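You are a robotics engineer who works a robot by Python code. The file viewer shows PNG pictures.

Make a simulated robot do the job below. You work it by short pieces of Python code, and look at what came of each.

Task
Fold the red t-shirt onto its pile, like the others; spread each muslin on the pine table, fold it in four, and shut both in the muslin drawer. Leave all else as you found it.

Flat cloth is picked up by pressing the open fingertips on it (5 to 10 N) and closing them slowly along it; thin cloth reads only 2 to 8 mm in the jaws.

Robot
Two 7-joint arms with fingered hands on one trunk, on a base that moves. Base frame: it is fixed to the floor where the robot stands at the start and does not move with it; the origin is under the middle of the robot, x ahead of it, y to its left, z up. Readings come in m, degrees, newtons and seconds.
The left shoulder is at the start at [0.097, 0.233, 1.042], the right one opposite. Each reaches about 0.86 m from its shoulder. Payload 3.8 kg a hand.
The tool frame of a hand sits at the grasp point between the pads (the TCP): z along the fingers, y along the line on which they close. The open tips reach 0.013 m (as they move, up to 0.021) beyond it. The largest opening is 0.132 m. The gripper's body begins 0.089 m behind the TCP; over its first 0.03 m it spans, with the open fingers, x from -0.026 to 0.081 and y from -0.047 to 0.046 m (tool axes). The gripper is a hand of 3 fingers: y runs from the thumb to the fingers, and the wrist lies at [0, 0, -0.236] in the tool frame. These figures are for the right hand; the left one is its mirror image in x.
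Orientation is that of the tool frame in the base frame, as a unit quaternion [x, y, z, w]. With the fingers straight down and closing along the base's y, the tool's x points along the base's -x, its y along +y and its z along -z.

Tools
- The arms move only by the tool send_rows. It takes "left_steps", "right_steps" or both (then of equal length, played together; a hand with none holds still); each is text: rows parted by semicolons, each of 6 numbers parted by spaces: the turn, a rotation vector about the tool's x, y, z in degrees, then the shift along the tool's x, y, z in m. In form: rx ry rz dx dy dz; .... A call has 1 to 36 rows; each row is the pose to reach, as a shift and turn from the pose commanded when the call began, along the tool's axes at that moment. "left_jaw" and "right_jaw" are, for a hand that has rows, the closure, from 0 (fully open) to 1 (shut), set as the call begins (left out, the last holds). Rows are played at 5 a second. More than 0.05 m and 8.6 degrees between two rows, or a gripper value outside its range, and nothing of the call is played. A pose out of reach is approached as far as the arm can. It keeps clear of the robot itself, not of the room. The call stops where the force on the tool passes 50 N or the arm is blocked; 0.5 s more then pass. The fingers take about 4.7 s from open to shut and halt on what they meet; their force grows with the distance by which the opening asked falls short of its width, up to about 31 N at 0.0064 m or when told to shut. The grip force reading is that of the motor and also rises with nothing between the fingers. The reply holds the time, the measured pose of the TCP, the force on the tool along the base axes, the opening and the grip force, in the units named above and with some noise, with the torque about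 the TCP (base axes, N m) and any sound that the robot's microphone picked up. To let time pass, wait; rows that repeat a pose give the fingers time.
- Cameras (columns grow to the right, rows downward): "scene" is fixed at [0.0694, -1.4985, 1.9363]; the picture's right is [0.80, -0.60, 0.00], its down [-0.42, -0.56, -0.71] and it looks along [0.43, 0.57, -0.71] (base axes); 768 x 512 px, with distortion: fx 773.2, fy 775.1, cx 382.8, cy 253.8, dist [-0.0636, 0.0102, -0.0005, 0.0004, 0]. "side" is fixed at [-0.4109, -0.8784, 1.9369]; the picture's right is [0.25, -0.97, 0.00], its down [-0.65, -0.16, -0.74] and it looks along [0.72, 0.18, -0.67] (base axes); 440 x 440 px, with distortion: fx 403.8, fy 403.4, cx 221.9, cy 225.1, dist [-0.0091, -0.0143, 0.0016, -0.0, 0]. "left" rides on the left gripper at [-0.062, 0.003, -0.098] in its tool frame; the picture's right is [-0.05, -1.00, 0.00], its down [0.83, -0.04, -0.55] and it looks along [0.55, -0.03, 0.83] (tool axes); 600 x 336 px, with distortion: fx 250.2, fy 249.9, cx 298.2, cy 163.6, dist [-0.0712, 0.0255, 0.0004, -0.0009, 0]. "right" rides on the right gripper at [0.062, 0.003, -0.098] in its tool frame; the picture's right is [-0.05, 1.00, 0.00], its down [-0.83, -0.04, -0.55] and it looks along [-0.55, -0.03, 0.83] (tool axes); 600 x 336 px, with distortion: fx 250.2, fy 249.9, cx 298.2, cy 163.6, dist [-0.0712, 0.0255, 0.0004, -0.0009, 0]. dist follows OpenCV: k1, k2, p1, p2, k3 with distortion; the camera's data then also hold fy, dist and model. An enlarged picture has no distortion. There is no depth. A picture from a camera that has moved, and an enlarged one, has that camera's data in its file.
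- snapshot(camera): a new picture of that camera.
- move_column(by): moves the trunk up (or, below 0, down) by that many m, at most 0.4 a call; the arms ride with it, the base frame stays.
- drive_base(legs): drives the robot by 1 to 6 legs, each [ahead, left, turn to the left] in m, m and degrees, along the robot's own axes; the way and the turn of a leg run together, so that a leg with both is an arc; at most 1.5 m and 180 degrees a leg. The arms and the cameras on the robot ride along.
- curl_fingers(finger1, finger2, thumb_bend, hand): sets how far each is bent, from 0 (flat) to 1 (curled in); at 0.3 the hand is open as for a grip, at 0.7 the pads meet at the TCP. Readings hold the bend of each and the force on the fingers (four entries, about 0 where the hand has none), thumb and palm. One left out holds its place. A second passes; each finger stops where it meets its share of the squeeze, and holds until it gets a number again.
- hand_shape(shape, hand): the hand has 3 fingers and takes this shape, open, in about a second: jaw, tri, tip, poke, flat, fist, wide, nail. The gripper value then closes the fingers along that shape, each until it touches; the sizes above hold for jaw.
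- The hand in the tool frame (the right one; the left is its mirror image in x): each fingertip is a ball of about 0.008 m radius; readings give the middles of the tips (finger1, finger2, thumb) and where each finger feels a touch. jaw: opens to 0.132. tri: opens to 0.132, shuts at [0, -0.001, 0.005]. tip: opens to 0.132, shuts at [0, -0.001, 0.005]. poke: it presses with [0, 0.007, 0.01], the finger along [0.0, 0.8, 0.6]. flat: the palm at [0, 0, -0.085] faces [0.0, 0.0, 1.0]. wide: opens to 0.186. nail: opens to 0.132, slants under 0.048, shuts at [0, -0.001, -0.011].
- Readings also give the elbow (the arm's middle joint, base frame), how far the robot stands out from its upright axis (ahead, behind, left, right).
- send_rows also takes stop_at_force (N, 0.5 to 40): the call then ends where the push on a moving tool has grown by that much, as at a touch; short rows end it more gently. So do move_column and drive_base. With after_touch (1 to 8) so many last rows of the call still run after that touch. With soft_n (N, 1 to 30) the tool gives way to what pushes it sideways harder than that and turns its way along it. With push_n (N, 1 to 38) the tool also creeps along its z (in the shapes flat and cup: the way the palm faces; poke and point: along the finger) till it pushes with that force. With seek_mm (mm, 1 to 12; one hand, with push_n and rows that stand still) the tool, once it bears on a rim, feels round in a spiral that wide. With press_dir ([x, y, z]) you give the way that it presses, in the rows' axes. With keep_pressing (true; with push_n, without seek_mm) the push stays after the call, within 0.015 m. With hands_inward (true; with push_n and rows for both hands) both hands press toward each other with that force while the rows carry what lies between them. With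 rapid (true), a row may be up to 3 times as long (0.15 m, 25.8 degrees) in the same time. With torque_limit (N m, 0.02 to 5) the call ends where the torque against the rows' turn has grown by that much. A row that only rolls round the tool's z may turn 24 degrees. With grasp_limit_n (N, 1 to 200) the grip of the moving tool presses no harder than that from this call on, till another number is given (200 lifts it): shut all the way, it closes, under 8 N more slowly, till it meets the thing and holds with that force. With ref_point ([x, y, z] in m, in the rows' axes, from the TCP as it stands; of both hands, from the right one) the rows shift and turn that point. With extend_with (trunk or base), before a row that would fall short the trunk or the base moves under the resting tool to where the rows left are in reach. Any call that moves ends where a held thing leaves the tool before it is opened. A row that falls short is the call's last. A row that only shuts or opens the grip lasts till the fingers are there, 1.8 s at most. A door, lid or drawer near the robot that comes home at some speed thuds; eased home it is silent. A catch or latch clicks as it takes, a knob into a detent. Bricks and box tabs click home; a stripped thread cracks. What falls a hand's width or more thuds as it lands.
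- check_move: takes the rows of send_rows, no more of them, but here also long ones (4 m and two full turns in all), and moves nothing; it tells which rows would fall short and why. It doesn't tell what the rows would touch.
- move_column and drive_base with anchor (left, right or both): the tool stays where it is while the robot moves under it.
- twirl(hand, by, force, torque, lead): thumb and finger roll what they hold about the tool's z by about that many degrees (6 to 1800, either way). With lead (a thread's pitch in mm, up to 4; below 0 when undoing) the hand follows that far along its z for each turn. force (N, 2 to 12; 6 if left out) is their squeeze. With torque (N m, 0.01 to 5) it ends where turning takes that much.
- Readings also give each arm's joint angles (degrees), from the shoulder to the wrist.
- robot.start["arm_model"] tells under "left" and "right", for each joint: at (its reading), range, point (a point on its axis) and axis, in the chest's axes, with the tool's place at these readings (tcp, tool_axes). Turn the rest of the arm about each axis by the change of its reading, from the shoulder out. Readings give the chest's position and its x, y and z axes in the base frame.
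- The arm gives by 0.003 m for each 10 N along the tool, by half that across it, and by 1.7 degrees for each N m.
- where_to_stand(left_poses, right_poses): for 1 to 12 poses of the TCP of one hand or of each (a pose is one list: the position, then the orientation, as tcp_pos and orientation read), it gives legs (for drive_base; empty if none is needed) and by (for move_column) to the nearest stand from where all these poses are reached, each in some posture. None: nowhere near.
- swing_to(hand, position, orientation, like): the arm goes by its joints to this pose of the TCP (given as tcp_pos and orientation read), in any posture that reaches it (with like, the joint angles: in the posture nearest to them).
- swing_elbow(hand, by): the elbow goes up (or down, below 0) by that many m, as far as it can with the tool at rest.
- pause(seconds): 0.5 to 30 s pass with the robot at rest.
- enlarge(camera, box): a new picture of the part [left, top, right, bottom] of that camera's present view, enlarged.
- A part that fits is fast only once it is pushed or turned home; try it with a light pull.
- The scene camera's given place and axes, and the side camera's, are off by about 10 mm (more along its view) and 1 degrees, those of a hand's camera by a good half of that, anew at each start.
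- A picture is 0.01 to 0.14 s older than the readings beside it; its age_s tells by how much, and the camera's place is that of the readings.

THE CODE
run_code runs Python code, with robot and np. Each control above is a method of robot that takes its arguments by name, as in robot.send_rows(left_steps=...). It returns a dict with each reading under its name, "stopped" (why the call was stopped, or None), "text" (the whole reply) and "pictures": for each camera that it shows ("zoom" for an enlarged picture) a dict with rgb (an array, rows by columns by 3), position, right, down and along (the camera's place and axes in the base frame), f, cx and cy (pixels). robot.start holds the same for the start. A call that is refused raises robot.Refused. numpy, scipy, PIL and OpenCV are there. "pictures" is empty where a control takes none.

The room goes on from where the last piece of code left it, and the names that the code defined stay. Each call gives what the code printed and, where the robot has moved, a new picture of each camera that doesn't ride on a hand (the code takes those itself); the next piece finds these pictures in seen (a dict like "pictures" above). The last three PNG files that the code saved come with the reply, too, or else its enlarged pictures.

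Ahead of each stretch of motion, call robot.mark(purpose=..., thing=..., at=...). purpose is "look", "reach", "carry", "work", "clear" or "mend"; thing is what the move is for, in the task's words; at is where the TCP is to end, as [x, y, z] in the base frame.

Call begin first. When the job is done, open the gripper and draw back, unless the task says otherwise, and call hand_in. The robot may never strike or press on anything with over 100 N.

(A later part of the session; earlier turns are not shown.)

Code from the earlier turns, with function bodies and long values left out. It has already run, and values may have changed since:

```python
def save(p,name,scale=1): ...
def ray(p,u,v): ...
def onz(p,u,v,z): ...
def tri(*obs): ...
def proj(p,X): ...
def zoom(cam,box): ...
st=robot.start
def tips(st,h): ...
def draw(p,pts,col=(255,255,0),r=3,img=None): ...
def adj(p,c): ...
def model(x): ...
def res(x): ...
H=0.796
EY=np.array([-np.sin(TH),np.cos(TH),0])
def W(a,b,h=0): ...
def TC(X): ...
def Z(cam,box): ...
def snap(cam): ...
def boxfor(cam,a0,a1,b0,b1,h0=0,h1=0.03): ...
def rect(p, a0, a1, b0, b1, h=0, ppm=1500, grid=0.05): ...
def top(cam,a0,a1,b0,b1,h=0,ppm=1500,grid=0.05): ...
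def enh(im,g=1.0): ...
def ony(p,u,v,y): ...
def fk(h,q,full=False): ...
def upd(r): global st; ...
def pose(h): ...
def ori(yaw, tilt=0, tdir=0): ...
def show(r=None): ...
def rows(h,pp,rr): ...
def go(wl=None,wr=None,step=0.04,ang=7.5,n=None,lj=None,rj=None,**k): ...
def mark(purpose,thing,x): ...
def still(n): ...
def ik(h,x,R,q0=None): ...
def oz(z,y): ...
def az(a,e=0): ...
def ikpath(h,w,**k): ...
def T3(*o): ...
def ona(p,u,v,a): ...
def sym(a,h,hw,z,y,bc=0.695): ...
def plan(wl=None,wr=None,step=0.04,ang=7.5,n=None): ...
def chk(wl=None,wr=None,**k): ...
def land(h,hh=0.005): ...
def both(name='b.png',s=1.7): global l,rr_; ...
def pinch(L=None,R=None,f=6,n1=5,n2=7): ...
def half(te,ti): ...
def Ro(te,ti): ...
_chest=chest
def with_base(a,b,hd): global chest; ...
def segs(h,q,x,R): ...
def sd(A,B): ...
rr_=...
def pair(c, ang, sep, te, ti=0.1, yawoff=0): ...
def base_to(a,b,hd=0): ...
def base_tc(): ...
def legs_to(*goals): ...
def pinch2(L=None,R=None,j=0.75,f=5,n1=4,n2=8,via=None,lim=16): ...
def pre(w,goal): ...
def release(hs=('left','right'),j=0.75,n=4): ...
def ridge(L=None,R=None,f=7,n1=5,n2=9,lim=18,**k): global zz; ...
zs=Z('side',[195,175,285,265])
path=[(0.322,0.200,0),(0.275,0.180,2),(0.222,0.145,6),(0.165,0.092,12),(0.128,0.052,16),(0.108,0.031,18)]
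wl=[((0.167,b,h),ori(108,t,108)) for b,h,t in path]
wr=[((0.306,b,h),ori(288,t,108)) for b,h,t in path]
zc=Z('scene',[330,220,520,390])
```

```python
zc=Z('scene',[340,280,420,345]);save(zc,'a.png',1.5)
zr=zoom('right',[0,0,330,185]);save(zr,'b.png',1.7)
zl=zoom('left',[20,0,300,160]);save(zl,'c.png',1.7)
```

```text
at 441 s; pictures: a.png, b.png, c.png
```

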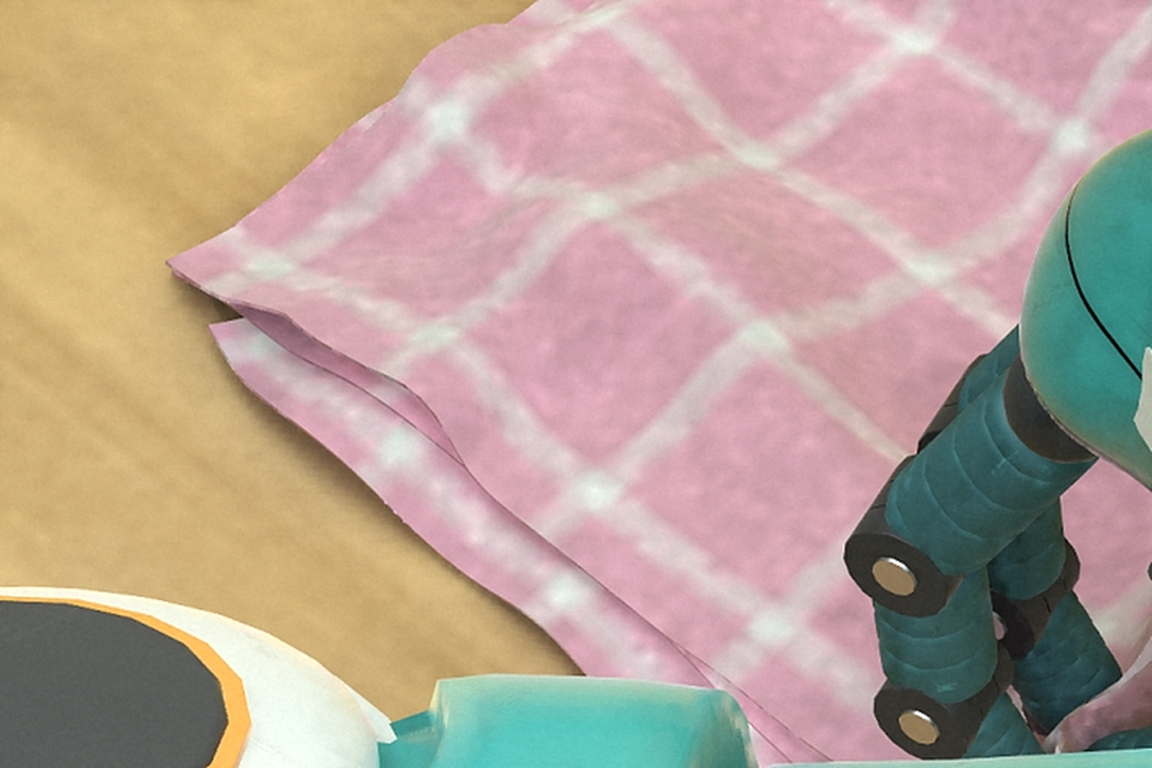

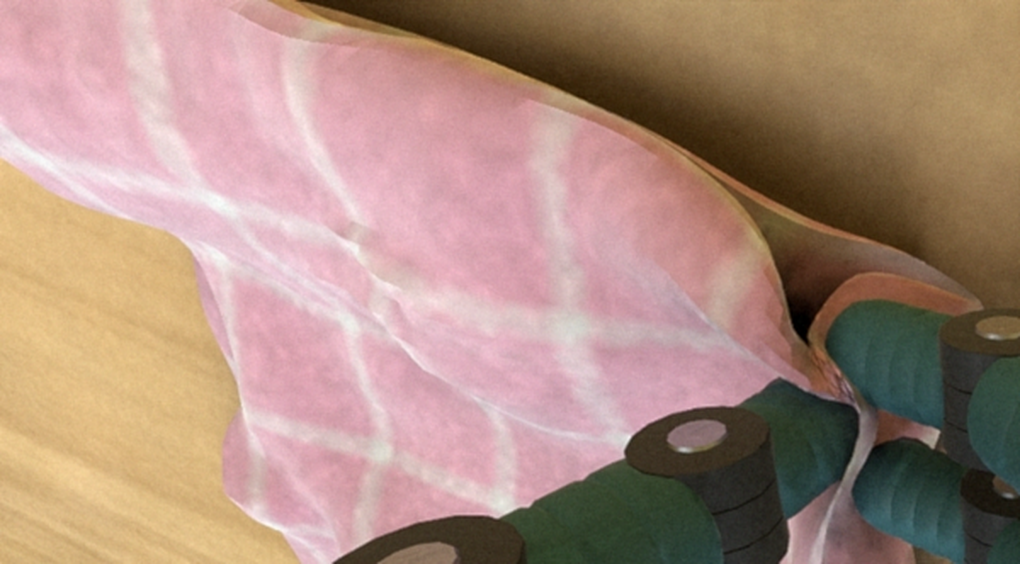

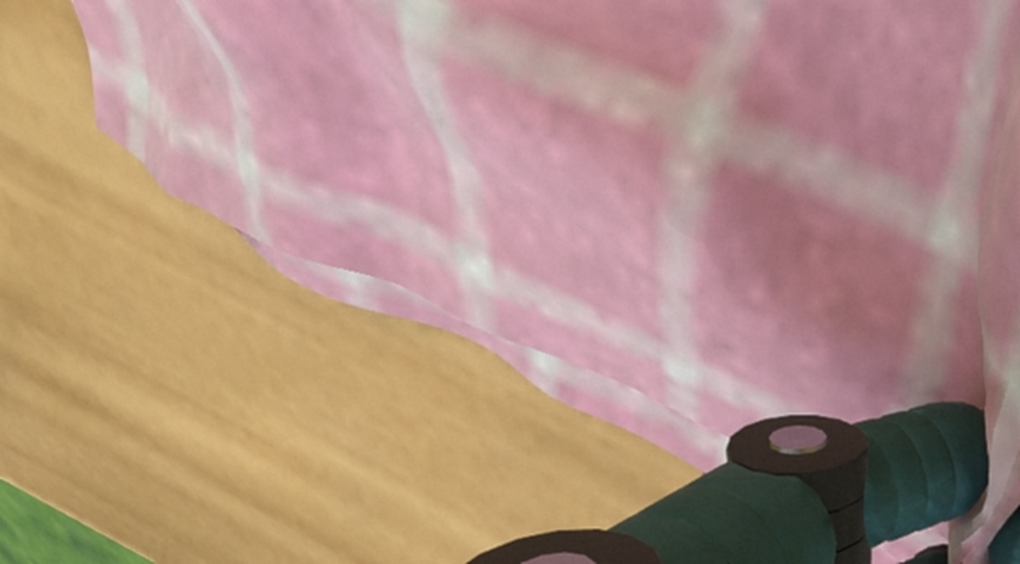

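```python
wl=[((0.167,0.101,0.055),ori(108,15,108)),((0.160,0.125,0.115),ori(104,6,108))]
wr=[((0.307,0.099,0.055),ori(288,15,108)),((0.305,0.085,0.115),ori(292,8,108))]
if chk(wl,wr):
    mark('clear','pink muslin',(0.305,0.085,0.115))
    release(j=0.76,n=4)
    r=go(wl,wr,step=0.015,ang=4);show(r)
both()
save(np.hstack([top('scene',0.05,0.40,0.0,0.42,0.012,1600),top('side',0.05,0.40,0.0,0.42,0.012,1600)]),'c.png')
zs=Z('side',[300,260,440,380]);save(zs,'a.png',2)
print({k:v for k,v in st.items() if k not in('text','arm_model')})
```

```text
3 rows: every row is in reach
left tc [0.161 0.124 0.115] y [-0.24  0.96  0.1 ] z [-0.03  0.1  -0.99] F [-0.1, 0.0, -0.1] gap 0.0341 gf 0.0 q [150.5, 12.6, -87.7, 79.3, -58.9, 85.9, 15.3]
right tc [0.305 0.085 0.114] y [ 0.38 -0.92 -0.14] z [-0.04  0.13 -0.99] F [-0.5, -0.1, 0.2] gap 0.0319 gf 0.1 q [115.7, 81.1, -67.2, 106.2, -70.5, 92.3, -55.1]
t 444.9 base [0.2751, -0.7176, 9.3] chest [0.324, -0.7109, 1.0305]
{'stopped': None, 't': 444.9, 'left_tcp_pos': [0.6522, -0.8346, 0.9111], 'left_orientation': [-0.178, 0.983, 0.05, -0.01], 'left_wrist_force': [-0.1, 0.0, -0.1], 'left_wrist_torque': [0.0, -0.01, 0.01], 'left_finger_gap': 0.0341, 'left_grasp_force': 0.0, 'left_shape': 'jaw', 'left_bend': [0.61, 0.6, 0.6], 'left_finger forces': [0.1, 0.0, 0.0, 0.0, 0.0, 0.0], 'left_fingertips': [[-0.0119, 0.0237, 0.0055], [0.012, 0.024, 0.0051], [0.0004, -0.0252, 0.0042]], 'left_joint angles': [150.5, 12.6, -87.7, 79.3, -58.9, 85.9, 15.3], 'left_elbow': [0.6088, -0.565, 1.182], 'right_tcp_pos': [0.7992, -0.8583, 0.9103], 'right_orientation': [0.967, 0.247, -0.012, -0.068], 'right_wrist_force': [-0.5, -0.1, 0.2], 'right_wrist_torque': [0.01, -0.09, -0.02], 'right_finger_gap': 0.0319, 'right_grasp_force': 0.1, 'right_shape': 'jaw', 'right_bend':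 [0.61, 0.6, 0.61], 'right_finger forces': [0.0, 0.0, 0.1, 0.0, 0.0, 0.0], 'right_fingertips': [[0.0124, 0.0243, 0.0051], [-0.0122, 0.0234, 0.0056], [0.0005, -0.0251, 0.0042]], 'right_joint angles': [115.7, 81.1, -67.2, 106.2, -70.5, 92.3, -55.1], 'right_elbow': [0.6531, -1.1371, 1.1001], 'trunk travel left (down, up)': [-0.331, 0.15], 'robot x, y, heading': [0.2751, -0.7176, 9.3], 'stands out': [0.59, 0.28, 0.31, 0.54], 'chest position': [0.324, -0.7109, 1.0305], 'chest axes': [[0.8494, 0.1432, -0.508], [-0.1662, 0.9861, 0.0], [0.501, 0.0844, 0.8613]], 'pictures': {'scene': {'position': array([ 0.0694, -1.4985,  1.9363]), 'right': array([ 0.7995, -0.6006,  0.    ]), 'down': array([-0.4239, -0.5643, -0.7084]), 'along': array([ 0.4255,  0.5664, -0.7058]), 'f': 773.2, 'cx': 382.8, 'cy': 253.8, 'fy': 775.1, 'dist': array([-0.0636,  0.0102, -0.0005,  0.0004,  0.    ]), 'model': 'radial', 'age_s': 0.076, 'rgb': array([[[ 37,  41,  42],
        [ 46,  52,  51],
        [ 46,  52,  51],
        ...,
        [209, 190, 110],
        [212, 193, 111],
        [212, 190, 112]],

       [[ 32,  36,  38],
        [ 37,  43,  43],
        [ 43,  48,  48],
        ...,
        [212, 192, 111],
        [211, 192, 113],
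        [213, 192, 114]],

       [[ 34,  37,  37],
        [ 33,  38,  37],
        [ 37,  40,  41],
        ...,
        [212, 193, 112],
        [210, 193, 113],
        [213, 194, 116]],

       ...,

       [[159, 125, 104],
        [161, 127, 108],
        [163, 129, 110],
        ...,
        [235, 241, 223],
        [235, 240, 221],
        [237, 242, 221]],

       [[159, 124, 104],
        [163, 129, 110],
        [161, 127, 110],
        ...,
        [239, 243, 226],
        [237, 242, 223],
        [239, 244, 225]],

       [[155, 119, 103],
        [158, 124, 107],
        [159, 125, 108],
        ...,
        [238, 241, 226],
        [237, 244, 225],
        [237, 243, 226]]], shape=(512, 768, 3), dtype=uint8)}, 'right': {'position': array([ 0.2943, -0.2533,  1.0969]), 'right': array([ 0.0453,  0.999 , -0.0054]), 'down': array([ 0.8333, -0.0349,  0.5517]), 'along': array([ 0.5509, -0.0295, -0.8341]), 'f': 250.2, 'cx': 298.2, 'cy': 163.6, 'fy': 249.9, 'dist': array([-0.0712,  0.0255,  0.0004, -0.0009,  0.    ]), 'model': 'radial', 'age_s': 0.088, 'rgb': array([[[177, 143, 125],
        [178, 142, 126],
        [177, 141, 125],
        ...,
        [134, 108,  58],
        [136, 109,  58],
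        [132, 106,  54]],

       [[170, 135, 114],
        [176, 140, 121],
        [178, 139, 122],
        ...,
        [137, 111,  59],
        [134, 109,  57],
        [133, 108,  56]],

       [[171, 135, 115],
        [173, 136, 117],
        [179, 140, 123],
        ...,
        [135, 108,  57],
        [135, 108,  57],
        [133, 106,  58]],

       ...,

       [[ 60,  96,  99],
        [ 60,  97, 101],
        [ 63, 101, 104],
        ...,
        [ 78, 124, 131],
        [ 84, 130, 138],
        [ 81, 131, 137]],

       [[ 59,  96, 101],
        [ 58,  97, 102],
        [ 62,  99, 103],
        ...,
        [ 75, 125, 130],
        [ 80, 127, 133],
        [ 84, 130, 136]],

       [[ 63, 102, 106],
        [ 62, 102, 104],
        [ 58,  96, 100],
        ...,
        [ 78, 127, 130],
        [ 83, 129, 136],
        [ 88, 131, 139]]], shape=(336, 600, 3), dtype=uint8)}, 'left': {'position': array([0.5961, 0.0436, 1.047 ]), 'right': array([ 0.0595, -0.9983, -0.0029]), 'down': array([-0.8283, -0.0509,  0.5581]), 'along': array([-0.5572, -0.0308, -0.8299]), 'f': 250.2, 'cx': 298.2, 'cy': 163.6, 'fy': 249.9, 'dist': array([-0.0712,  0.0255,  0.0004, -0.0009,  0.    ]), 'model': 'radial', 'age_s': 0.093, 'rgb': array([[[204, 167, 110],
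        [205, 168, 110],
        [202, 166, 108],
        ...,
        [213, 177, 130],
        [216, 180, 132],
        [220, 185, 136]],

       [[205, 167, 109],
        [206, 169, 111],
        [205, 168, 110],
        ...,
        [215, 181, 132],
        [219, 184, 135],
        [223, 188, 138]],

       [[205, 167, 108],
        [205, 168, 109],
        [204, 166, 109],
        ...,
        [219, 184, 134],
        [222, 187, 137],
        [226, 190, 140]],

       ...,

       [[171, 147,  80],
        [172, 147,  80],
        [173, 150,  82],
        ...,
        [135, 179, 104],
        [137, 180, 106],
        [138, 180, 106]],

       [[171, 146,  79],
        [172, 147,  80],
        [173, 148,  81],
        ...,
        [140, 184, 107],
        [139, 183, 107],
        [140, 183, 108]],

       [[172, 147,  81],
        [173, 148,  81],
        [174, 148,  82],
        ...,
        [145, 190, 111],
        [145, 188, 112],
        [141, 184, 108]]], shape=(336, 600, 3), dtype=uint8)}, 'side': {'position': array([-0.4109, -0.8784,  1.9369]), 'right': array([ 0.2463, -0.9692,  0.    ]), 'down': array([-0.6466, -0.1643, -0.7449]), 'along': array([ 0.722 ,  0.1835, -0.6672]), 'f': 403.8, 'cx': 221.9, 'cy': 225.1, 'fy': 403.4, 'dist': array([-0.0091, -0.0143,  0.0016, -0.    ,  0.    ]), 'model': 'radial', 'age_s': 0.101, 'rgb': array([[[161, 142,  80],
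        [163, 143,  78],
        [162, 141,  77],
        ...,
        [165, 152,  89],
        [166, 152,  89],
        [161, 147,  86]],

       [[165, 141,  82],
        [166, 145,  82],
        [164, 143,  80],
        ...,
        [162, 148,  88],
        [164, 149,  89],
        [162, 147,  88]],

       [[159, 136,  76],
        [162, 141,  79],
        [163, 143,  81],
        ...,
        [163, 149,  89],
        [163, 149,  88],
        [162, 146,  85]],

       ...,

       [[ 55,  89,  81],
        [ 48,  82,  74],
        [ 44,  80,  72],
        ...,
        [116,  91,  78],
        [116,  91,  80],
        [113,  90,  79]],

       [[ 51,  89,  80],
        [ 45,  82,  74],
        [ 44,  81,  73],
        ...,
        [114,  88,  77],
        [116,  89,  79],
        [114,  90,  80]],

       [[ 50,  88,  80],
        [ 46,  84,  76],
        [ 45,  83,  76],
        ...,
        [112,  87,  75],
        [114,  87,  77],
        [113,  89,  77]]], shape=(440, 440, 3), dtype=uint8)}}, "left joints allow a turn about the tool's z of": [190.0, -170.0], 'stopped in row 8 (left hand)': "the force on the tool changed by as much as was asked; the commanded pose now lies on the row's line, as far along as the tool got", 'left_mean force': [0.6, 0.44, 0.13], 'right_mean force': [-1.17, -0.1, 0.01], "right joints allow a turn about the tool's z of": [230.0, -120.0], 'left_touch': [None, None, [-0.0056, -0.0275, 0.0142]], 'stopped in row 3 (right hand)': 'the held thing left the tool; the commanded pose is now the measured one', 'right_touch': [None, None, [-0.0034, -0.0316, 0.014]]}
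at 445 s; pictures: scene, side, b.png, c.png, a.png
```

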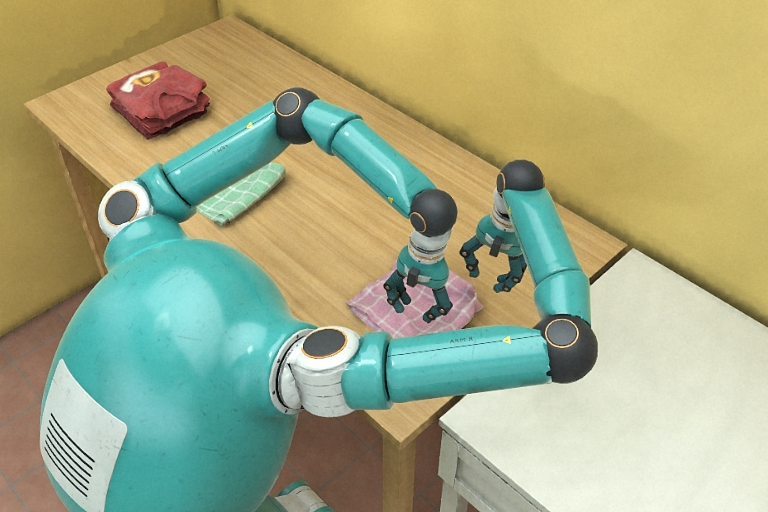

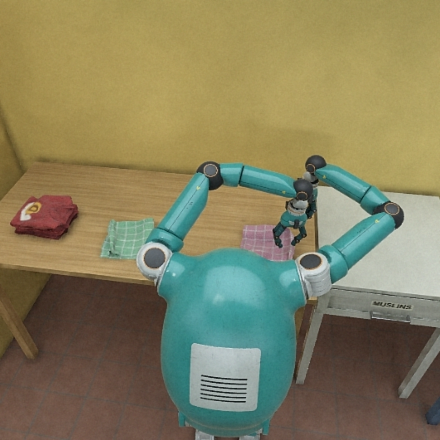

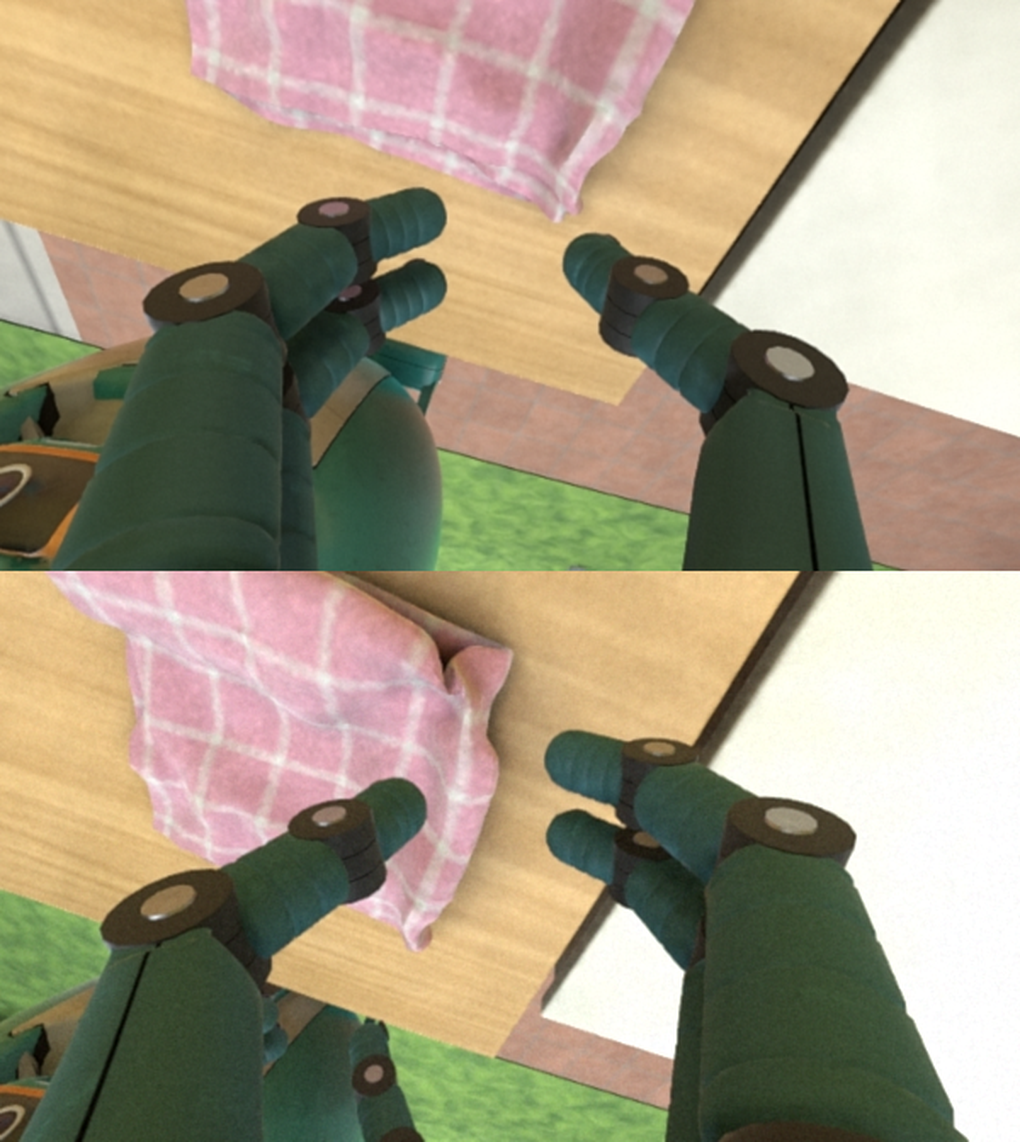

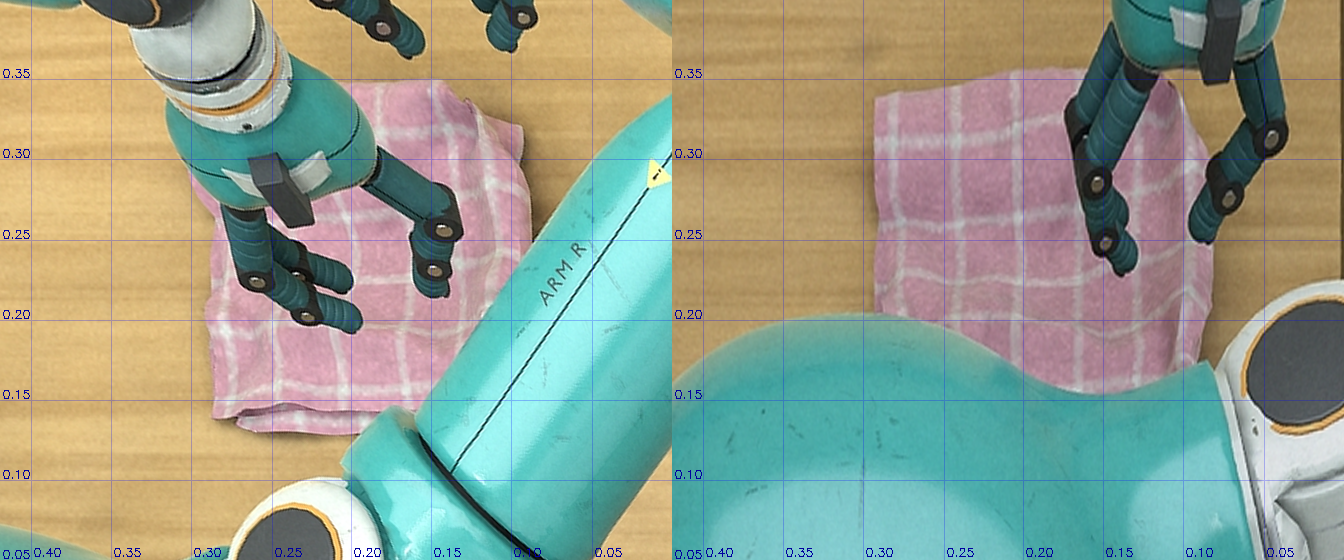

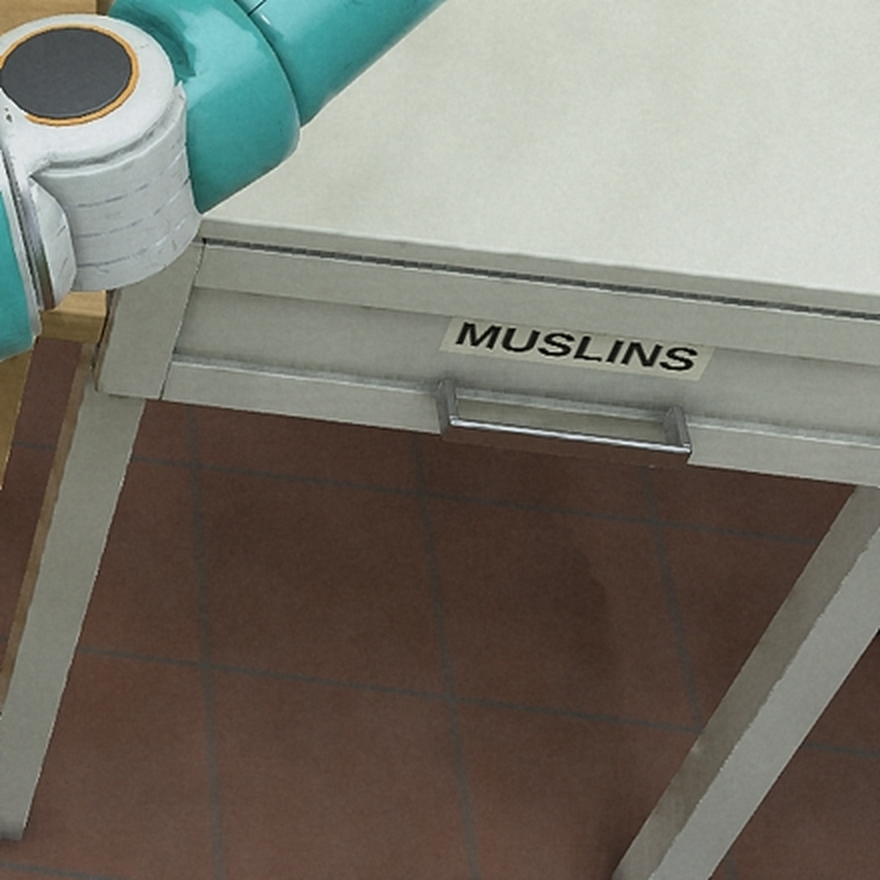

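```python
def hR(yaw,pitch): return oz(az(yaw,-pitch),[0,0,1])
def elbow(h,q):
    return None
for base in[(-0.36,0.20,0),(-0.38,0.16,-10),(-0.36,0.18,-20),(-0.42,0.10,0),(-0.50,0.05,0)]:
    with_base(*base);print('base',base)
    q=np.array([90,60,-60,110,-60,40,-80.])
    for a in(-0.05,0.05,-0.1,-0.2,-0.27):
        q,e=ik('right',(a,-0.293,-0.122),hR(-12,25),q);print('  handle',a,q,e)
    print('  pink R',ik('right',(0.30,0.10,0.02),ori(288)),' L',ik('left',(0.162,0.10,0.02),ori(108)))
    print('  lift R',ik('right',(0.25,0.10,0.22),ori(288)),' L',ik('left',(0.112,0.10,0.22),ori(108)))
    chest=_chest
for u,v in((447,425),(690,448),(447,385),(675,410)): print([ona(zs,u/2,v/2,a).round(3) for a in(0.04,0.05,0.085)])
```

```text
base (-0.36, 0.2, 0)
  handle -0.05 [ 120.  144. -144.  127. -161.    8. -114.] 83.7
  handle 0.05 [ 130.  137. -144.  125. -161.   17. -107.] 79.6
  handle -0.1 [  71.  108. -144.  117.  -87.  -76. -169.] 68.3
  handle -0.2 [  49.   96. -144.  113.  -84. -101. -169.] 72.1
  handle -0.27 [  37.   88. -144.  109.  -82. -112. -169.] 73.7
  pink R (array([120.,  39., -79.,  54., -85.,  89., -66.]), 0.0)  L (array([135.,  23., -97.,  70., -69.,  76.,  -0.]), 0.0)
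  lift R (array([137.,  45., -74.,  58., -77., 108., -61.]), 0.0)  L (array([152.,  28., -86.,  69., -58.,  95.,   2.]), 0.0)
base (-0.38, 0.16, -10)
  handle -0.05 [ 129.  131. -144.  135. -161.   19. -110.] 90.8
  handle 0.05 [   8.   26.   13.  122. -161.   38. -169.] 5.2
  handle -0.1 [ -21.   25.   15.  133. -159.   20. -169.] 0.0
  handle -0.2 [ -40.   27.   14.  132. -158.   -1. -167.] 0.0
  handle -0.27 [ -51.   28.   12.  128. -159.  -16. -165.] 0.0
  pink R (array([127.,   6., -83.,  11., -81.,  86., -86.]), 17.4)  L (array([ 134.,   44., -100.,   87.,  -71.,   74.,    4.]), 0.0)
  lift R (array([145.,  10., -80.,  11., -78., 105., -84.]), 10.4)  L (array([150.,  48., -89.,  85., -59.,  94.,   6.]), 0.0)
base (-0.36, 0.18, -20)
  handle -0.05 [  -2.   35.    7.  128. -161.   29. -164.] 0.0
  handle 0.05 [  17.   30.    4.  118. -161.   38. -169.] 1.6
  handle -0.1 [ -12.   34.   10.  130. -156.   22. -169.] 0.0
  handle -0.2 [ -32.   39.   12.  131. -154.    3. -168.] 0.0
  handle -0.27 [ -44.   41.   12.  127. -155.  -13. -166.] 0.0
  pink R (array([129.,  -2., -85.,  11., -79.,  82., -87.]), 28.6)  L (array([ 135.,   57., -103.,  101.,  -73.,   71.,   14.]), 0.0)
  lift R (array([147.,   3., -81.,  11., -74., 102., -86.]), 20.8)  L (array([151.,  60., -91.,  97., -57.,  93.,  16.]), 0.0)
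base (-0.42, 0.1, 0)
  handle -0.05 [ -15.   15.   17.  135. -161.   30. -169.] 14.6
  handle 0.05 [   4.   19.   18.  126. -161.   40. -169.] 19.4
  handle -0.1 [ -25.   14.   16.  138. -161.   22. -169.] 12.4
  handle -0.2 [ -45.   14.   11.  137. -161.    1. -169.] 9.2
  handle -0.27 [ -56.   15.    7.  132. -161.  -16. -169.] 8.2
  pink R (array([125.,  12., -85.,  11., -80.,  83., -82.]), 25.0)  L (array([132.,  35., -98.,  71., -70.,  77., -12.]), 0.0)
  lift R (array([143.,  15., -82.,  11., -78., 103., -80.]), 18.5)  L (array([148.,  40., -89.,  72., -61.,  97.,  -9.]), 0.0)
base (-0.5, 0.05, 0)
  handle -0.05 [   1.   17.   14.  131. -161.   41. -169.] 33.2
  handle 0.05 [  18.   21.   14.  118. -161.   45. -169.] 35.9
  handle -0.1 [  -9.   15.   14.  136. -161.   36. -169.] 31.5
  handle -0.2 [ -30.   13.   10.  141. -161.   19. -169.] 28.5
  handle -0.27 [ -44.   14.    6.  140. -161.    4. -169.] 27.4
  pink R (array([125.,  10., -88.,  11., -79.,  67., -80.]), 80.6)  L (array([128.,  30., -97.,  45., -69.,  82., -32.]), 0.0)
  lift R (array([142.,  14., -84.,  11., -78.,  87., -79.]), 70.9)  L (array([145.,  37., -92.,  50., -64., 101., -28.]), 0.0)
[array([ 0.04 , -0.218, -0.114]), array([ 0.05 , -0.222, -0.127]), array([ 0.085, -0.237, -0.174])]
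[array([ 0.04 , -0.354, -0.108]), array([ 0.05 , -0.36 , -0.121]), array([ 0.085, -0.38 , -0.168])]
[array([ 0.04 , -0.209, -0.076]), array([ 0.05 , -0.213, -0.089]), array([ 0.085, -0.228, -0.134])]
[array([ 0.04 , -0.336, -0.075]), array([ 0.05 , -0.341, -0.087]), array([ 0.085, -0.361, -0.132])]
at 445 s; pictures: none, as the robot has not moved
```

```python
def rel(w,goal): return [pre(x,goal) for x in w]
for base in[(-0.36,0.20,0),(-0.45,0.12,0)]:
  for yaw,pitch in((-12,25),(-12,40),(0,30),(10,30)):
    R1=hR(yaw,pitch)
    w=[((0.04,-0.15,0.09),ori(330,25,-20)),((-0.06,-0.28,-0.06),R1),((0.06,-0.293,-0.125),R1),((-0.25,-0.293,-0.125),R1)]
    print(base,yaw,pitch);chk(None,rel(w,base))
    with_base(*base)
    q=np.array(st['right_joint angles']);o=plan(wr=rel(w,base))['right'];chest=_chest;out=[]
    for P,R in zip(*o):
        q,e=ik('right',TC(P),R,q);out.append((q,e))
    print([ (list(x[0].astype(int)),x[1]) for x in (out[len(out)//2],out[-9],out[-1])])
```

```text
(-0.36, 0.2, 0) -12 25
43 rows: right hand would fall short: row 11, 12, 13, 14, 15, 16, 17, 18, 19, 20, 21, 22, 23, 24, 25, 26, 27, 28, 29, 30, 31, 32, 33, 34, 35, 36 (row 11: joint 4 at its end (1 is at the shoulder); short by 0.013 m and 3.0 degrees; another posture of the arm reaches the last pose; with extend_with the robot looks for a place from which the rows are in reach)
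[([np.int64(107), np.int64(144), np.int64(-126), np.int64(141), np.int64(-161), np.int64(23), np.int64(-102)], 75.7), ([np.int64(128), np.int64(144), np.int64(-144), np.int64(128), np.int64(-161), np.int64(15), np.int64(-113)], 78.5), ([np.int64(40), np.int64(87), np.int64(-144), np.int64(109), np.int64(-81), np.int64(-112), np.int64(-169)], 72.7)]
(-0.36, 0.2, 0) -12 40
43 rows: right hand would fall short: row 12, 13, 14, 15, 16, 17, 18, 19, 20, 21, 22, 23 (row 12: joint 4 at its end (1 is at the shoulder); short by 0.016 m and 2.0 degrees; another posture of the arm reaches the last pose; with extend_with the robot looks for a place from which the rows are in reach)
[([np.int64(103), np.int64(144), np.int64(-125), np.int64(141), np.int64(-161), np.int64(21), np.int64(-101)], 40.1), ([np.int64(126), np.int64(136), np.int64(-144), np.int64(128), np.int64(-161), np.int64(22), np.int64(-105)], 44.3), ([np.int64(50), np.int64(111), np.int64(-144), np.int64(120), np.int64(-95), np.int64(-76), np.int64(-169)], 61.0)]
(-0.36, 0.2, 0) 0 30
43 rows: right hand would fall short: row 11, 12, 13, 14, 15, 16, 17, 18, 19, 20, 21, 22, 23, 24, 25, 26, 27, 28, 29, 30, 31, 32, 33, 34, 35, 36 (row 11: joint 4 at its end (1 is at the shoulder); short by 0.014 m and 4.0 degrees; another posture of the arm reaches the last pose; with extend_with the robot looks for a place from which the rows are in reach)
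[([np.int64(98), np.int64(144), np.int64(-139), np.int64(130), np.int64(-111), np.int64(-26), np.int64(-169)], 29.6), ([np.int64(97), np.int64(113), np.int64(-144), np.int64(111), np.int64(-95), np.int64(-45), np.int64(-169)], 44.1), ([np.int64(-61), np.int64(45), np.int64(10), np.int64(115), np.int64(-146), np.int64(-36), np.int64(-168)], 0.0)]
(-0.36, 0.2, 0) 10 30
45 rows: right hand would fall short: row 11, 12, 13, 14, 15, 16, 17, 18, 19, 20, 21, 22, 23, 24, 25, 26, 27, 28, 29, 30, 31, 32, 33, 34, 35, 36 (row 11: joint 4 at its end (1 is at the shoulder); short by 0.028 m and 8.0 degrees; another posture of the arm reaches the last pose; with extend_with the robot looks for a place from which the rows are in reach)
[([np.int64(94), np.int64(144), np.int64(-134), np.int64(131), np.int64(-113), np.int64(-25), np.int64(-169)], 13.7), ([np.int64(-31), np.int64(67), np.int64(16), np.int64(114), np.int64(-129), np.int64(-7), np.int64(-169)], 0.0), ([np.int64(-62), np.int64(56), np.int64(7), np.int64(109), np.int64(-146), np.int64(-45), np.int64(-169)], 0.0)]
(-0.45, 0.12, 0) -12 25
43 rows: right hand would fall short: row 9, 10, 11, 12, 13, 14, 15, 16, 17, 18, 19, 20, 21, 22, 23, 24, 25, 26, 27, 28, 29, 30, 31, 32, 33, 34, 35, 36 (row 9: the arm would meet the other arm; short by 0.01 m and 7.0 degrees; another posture of the arm reaches the last pose; with extend_with the robot looks for a place from which the rows are in reach)
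[([np.int64(-10), np.int64(22), np.int64(22), np.int64(141), np.int64(-161), np.int64(39), np.int64(-162)], 25.3), ([np.int64(3), np.int64(20), np.int64(20), np.int64(125), np.int64(-161), np.int64(38), np.int64(-169)], 13.0), ([np.int64(-47), np.int64(14), np.int64(12), np.int64(134), np.int64(-161), np.int64(-5), np.int64(-169)], 2.2)]
(-0.45, 0.12, 0) -12 40
43 rows: right hand would fall short: row 9, 10, 11, 12, 13, 14, 15, 16, 17, 18, 19, 20, 21, 22, 23, 24, 25, 26, 27, 28, 29, 30, 31, 32, 33, 34, 35, 36 (row 9: the arm would meet the other arm; short by 0.009 m and 6.0 degrees; another posture of the arm reaches the last pose; with extend_with the robot looks for a place from which the rows are in reach)
[([np.int64(-29), np.int64(83), np.int64(26), np.int64(141), np.int64(-161), np.int64(46), np.int64(-99)], 27.1), ([np.int64(11), np.int64(21), np.int64(22), np.int64(129), np.int64(-161), np.int64(65), np.int64(-169)], 3.6), ([np.int64(-48), np.int64(21), np.int64(16), np.int64(141), np.int64(-161), np.int64(15), np.int64(-161)], 7.7)]
(-0.45, 0.12, 0) 0 30
43 rows: right hand would fall short: row 9, 10, 11, 12, 13, 14, 15, 16, 17, 18, 19, 20, 21, 22, 23, 24, 25, 26, 27, 28, 29, 30, 31, 32, 33, 34, 35, 36 (row 9: the arm would meet the other arm; short by 0.011 m and 7.0 degrees; another posture of the arm reaches the last pose; with extend_with the robot looks for a place from which the rows are in reach)
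[([np.int64(-22), np.int64(54), np.int64(23), np.int64(141), np.int64(-161), np.int64(35), np.int64(-134)], 12.5), ([np.int64(-2), np.int64(43), np.int64(12), np.int64(124), np.int64(-161), np.int64(33), np.int64(-152)], 0.0), ([np.int64(-50), np.int64(30), np.int64(13), np.int64(132), np.int64(-161), np.int64(-7), np.int64(-163)], 0.0)]
(-0.45, 0.12, 0) 10 30
45 rows: right hand would fall short: row 8, 9, 10, 11, 12, 13, 14, 15, 16, 17, 18, 19, 20, 21, 22, 23, 24, 25, 26, 27, 28, 29, 30, 31, 32, 33, 34, 35, 36 (row 8: the arm would meet the other arm; short by 0.003 m and 2.0 degrees; another posture of the arm reaches the last pose; with extend_with the robot looks for a place from which the rows are in reach)
[([np.int64(-30), np.int64(67), np.int64(27), np.int64(141), np.int64(-161), np.int64(30), np.int64(-125)], 2.6), ([np.int64(-7), np.int64(61), np.int64(7), np.int64(119), np.int64(-161), np.int64(17), np.int64(-141)], 0.0), ([np.int64(-52), np.int64(42), np.int64(13), np.int64(128), np.int64(-161), np.int64(-16), np.int64(-161)], 0.0)]
at 445 s; pictures: scene, side
```

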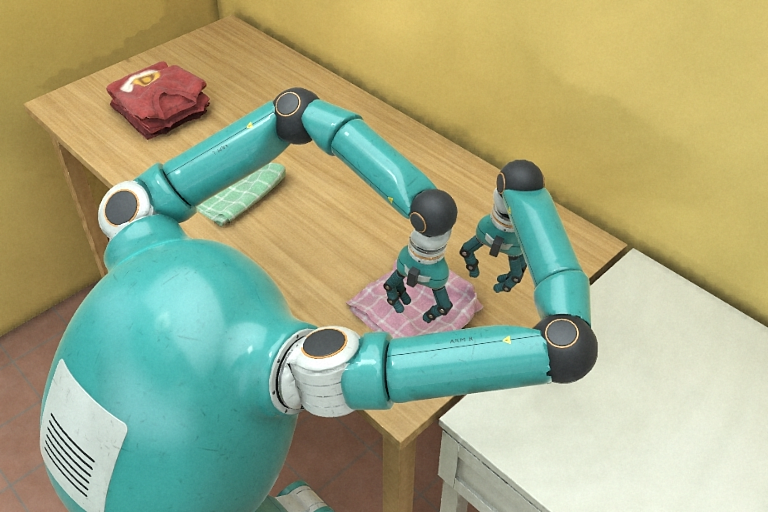

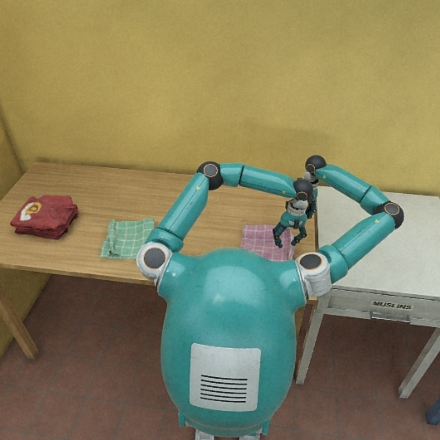

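```python
def relp(goal,ahead,left,h):
    a,b,hd=goal;c,s=np.cos(np.radians(hd)),np.sin(np.radians(hd));return (a+ahead*c-left*s,b+ahead*s+left*c,h)
def chq(wl=None,wr=None,**k):
    o=plan(wl,wr,**k);N=len(next(iter(o.values()))[0]);idx=np.unique(np.linspace(0,N-1,min(N,36)).round().astype(int))
    r=robot.check_move(**{h+'_steps':rows(h,o[h][0][idx],o[h][1][idx]) for h in o});t=' '.join(x for x in r['text'].split('\n') if 'fingertips at' not in x)
    import re
    return re.sub(r'row (\d+), (\d+, )*(\d+)',r'row \1..\3',t)[:170]
for base in[(-0.60,0.10,-30),(-0.62,0.05,-20),(-0.66,0.0,-15),(-0.72,-0.05,0),(-0.55,0.15,-40)]:
  for yaw,pitch in((0,25),(0,35),(12,30)):
    R1=hR(yaw,pitch)
    w=[((-0.03,-0.25,0.02),ori(350,45,0)),((-0.03,-0.29,-0.08),R1),((0.06,-0.293,-0.125),R1),((-0.26,-0.293,-0.125),R1)]
    wl=[(relp(base,0.42,0.12,0.13),ori(72+base[2]))]*4
    s=chq(rel(wl,base),rel(w,base))
    q=np.array(st['right_joint angles']);o=plan(wr=rel(w,base))['right'];out=[]
    for P,R in zip(*o):
        q,e=ik('right',TC(P),R,q);out.append((q,e))
    print(base,yaw,pitch,s,'\n    ',out[-9],out[-1])
```

```text
(-0.6, 0.1, -30) 0 25 every row is in reach 
     (array([  64.,   30.,  -36.,   78., -161.,   28., -156.]), 0.0) (array([  17.,   42.,  -15.,  125., -161.,   31., -165.]), 0.0)
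(-0.6, 0.1, -30) 0 35 every row is in reach 
     (array([  93.,   45.,  -83.,   79., -159.,   27., -111.]), 0.0) (array([  26.,   53.,  -23.,  128., -161.,   44., -151.]), 0.0)
(-0.6, 0.1, -30) 12 30 every row is in reach 
     (array([  92.,   47.,  -83.,   73., -157.,    9., -120.]), 0.0) (array([  33.,   70.,  -36.,  122., -161.,   20., -143.]), 0.0)
(-0.62, 0.05, -20) 0 25 right hand would fall short: row 21..36 (row 21: joint 5 at its end (1 is at the shoulder); short by 0.01 m and 2.0 degrees; another posture of the arm reaches the last p 
     (array([  52.,   25.,  -16.,   87., -161.,   36., -169.]), 8.8) (array([   7.,   34.,   -7.,  131., -161.,   34., -169.]), 11.8)
(-0.62, 0.05, -20) 0 35 right hand would fall short: row 33..35 (row 33: joint 5 at its end (1 is at the shoulder); short by 0.028 m and 0.0 degrees; another posture of the arm reaches the last  
     (array([  65.,   41.,  -40.,   88., -161.,   44., -140.]), 0.5) (array([  12.,   32.,   -6.,  134., -161.,   53., -169.]), 5.4)
(-0.62, 0.05, -20) 12 30 every row is in reach 
     (array([  77.,   53.,  -65.,   85., -161.,   21., -125.]), 0.0) (array([  13.,   55.,  -16.,  130., -161.,   30., -155.]), 0.0)
(-0.66, 0.0, -15) 0 25 right hand would fall short: row 20..36 (row 20: joint 5 at its end (1 is at the shoulder); short by 0.011 m and 2.0 degrees; another posture of the arm reaches the last  
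     (array([  54.,   23.,  -15.,   84., -161.,   36., -169.]), 19.3) (array([   9.,   29.,   -7.,  130., -161.,   39., -169.]), 26.8)
(-0.66, 0.0, -15) 0 35 right hand would fall short: row 30..36 (row 30: joint 5 at its end (1 is at the shoulder); short by 0.015 m and 0.0 degrees; another posture of the arm reaches the last  
     (array([  76.,   46.,  -55.,   85., -161.,   44., -123.]), 6.4) (array([  15.,   27.,   -6.,  134., -161.,   57., -169.]), 20.5)
(-0.66, 0.0, -15) 12 30 every row is in reach 
     (array([  73.,   49.,  -56.,   83., -161.,   27., -130.]), 0.0) (array([  12.,   37.,  -11.,  131., -161.,   42., -168.]), 0.0)
(-0.72, -0.05, 0) 0 25 right hand would fall short: row 19..36 (row 19: joint 5 at its end (1 is at the shoulder); short by 0.012 m and 2.0 degrees; another posture of the arm reaches the last  
     (array([  49.,   26.,   -2.,   85., -161.,   38., -169.]), 27.7) (array([   5.,   22.,    2.,  132., -161.,   41., -169.]), 39.0)
(-0.72, -0.05, 0) 0 35 right hand would fall short: row 20..36 (row 20: joint 5 at its end (1 is at the shoulder); short by 0.005 m and 1.0 degrees; another posture of the arm reaches the last  
     (array([  79.,   59.,  -65.,   87., -161.,   45., -105.]), 9.7) (array([  10.,   21.,    4.,  135., -161.,   59., -169.]), 32.6)
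(-0.72, -0.05, 0) 12 30 right hand would fall short: row 36 (row 36: joint 5, 7 at its end (1 is at the shoulder); short by 0.024 m and 1.0 degrees; another posture of the arm reaches the last p 
     (array([  56.,   47.,  -29.,   85., -161.,   34., -143.]), 0.0) (array([   7.,   29.,   -0.,  132., -161.,   45., -169.]), 11.4)
(-0.55, 0.15, -40) 0 25 every row is in reach 
     (array([  79.,   37.,  -61.,   74., -161.,   17., -136.]), 0.0) (array([  30.,   60.,  -30.,  119., -161.,   20., -151.]), 0.0)
(-0.55, 0.15, -40) 0 35 every row is in reach 
     (array([  95.,   41.,  -83.,   74., -148.,   20., -126.]), 0.0) (array([  45.,   70.,  -45.,  123., -161.,   29., -136.]), 0.0)
(-0.55, 0.15, -40) 12 30 every row is in reach 
     (array([ 101.,   41.,  -98.,   66., -133.,   -3., -138.]), 0.0) (array([  53.,   77.,  -57.,  116., -156.,    7., -142.]), 0.0)
at 445 s; pictures: scene, side
```

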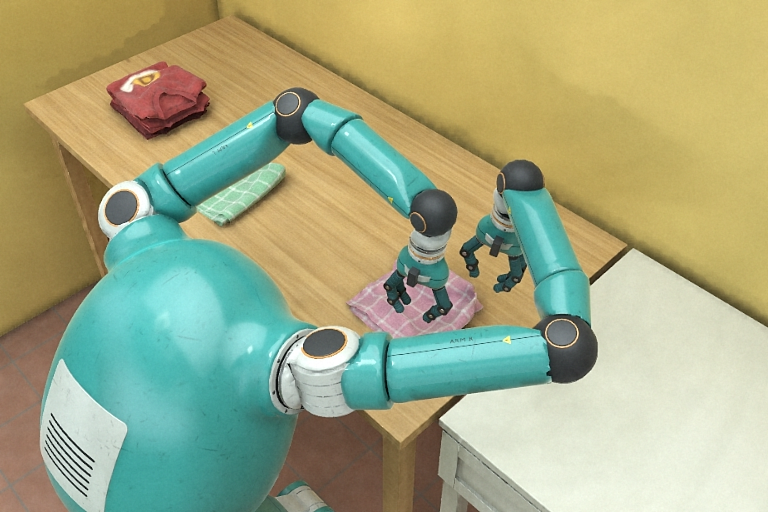

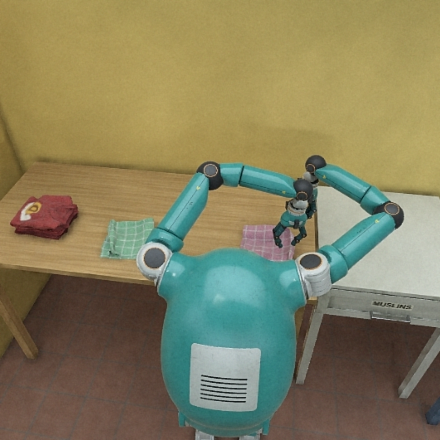

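```python
base=(-0.55,0.15,-40)
mark('reach','muslin drawer',(0.055,-0.293,-0.122))
r=upd(robot.drive_base(legs=legs_to(base)));show(r);print(base_tc())
R1=hR(4,30);zg=az(4,-30);G=np.array([0.055,-0.292,-0.122])
wr=[((-0.17,-0.315,0.02),ori(335,35,-5)),(G-0.10*zg,R1)]
wl=[(relp(base,0.38,0.0,0.125),ori(85+base[2])),(relp(base,0.40,0.15,0.13),ori(72+base[2]))]
ok=chk(wl+[(None,None)]*2,wr+[(G,R1),(G-[0.32,0,0],R1)])
if ok and not r['stopped']:
    r=go(wl,wr,rj=0.7);show(r)
both()
zs=Z('side',[340,280,440,360]);save(zs,'a.png',2)
```

```text
left tc [-0.385 -0.216  0.115] y [0.46 0.88 0.11] z [ 0.05  0.09 -0.99] F [0.5, 0.3, 0.3] gap 0.0341 gf 0.1 q [150.5, 12.6, -87.7, 79.2, -58.9, 85.9, 15.3]
right tc [-0.304 -0.343  0.114] y [-0.33 -0.93 -0.14] z [ 0.06  0.13 -0.99] F [-0.3, -0.2, 0.1] gap 0.0319 gf 0.1 q [115.7, 81.1, -67.2, 106.1, -70.5, 92.3, -55.2]
t 447.7 base [-0.0553, -0.894, -32.6] chest [-0.0129, -0.9217, 1.0304]
(array([-0.549,  0.143]), np.float64(-38.9))
52 rows: every row is in reach
left tc [-0.148  0.007  0.13 ] y [0.85 0.53 0.  ] z [ 0.  0. -1.] F [0.2, 0.2, 0.4] gap 0.0341 gf 0.1 q [138.0, 75.3, -83.6, 126.1, -66.0, 87.2, -29.6]
right tc [-0.033 -0.299 -0.072] y [0.5  0.03 0.87] z [ 0.86  0.06 -0.5 ] F [-0.2, 0.6, 0.0] gap 0.0396 gf 0.1 q [88.3, 52.1, -72.9, 90.8, -150.4, 22.4, -130.7]
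t 451.9 base [-0.0553, -0.897, -32.5] chest [-0.0146, -0.9224, 1.0308]
at 452 s; pictures: scene, side, b.png, a.png
```

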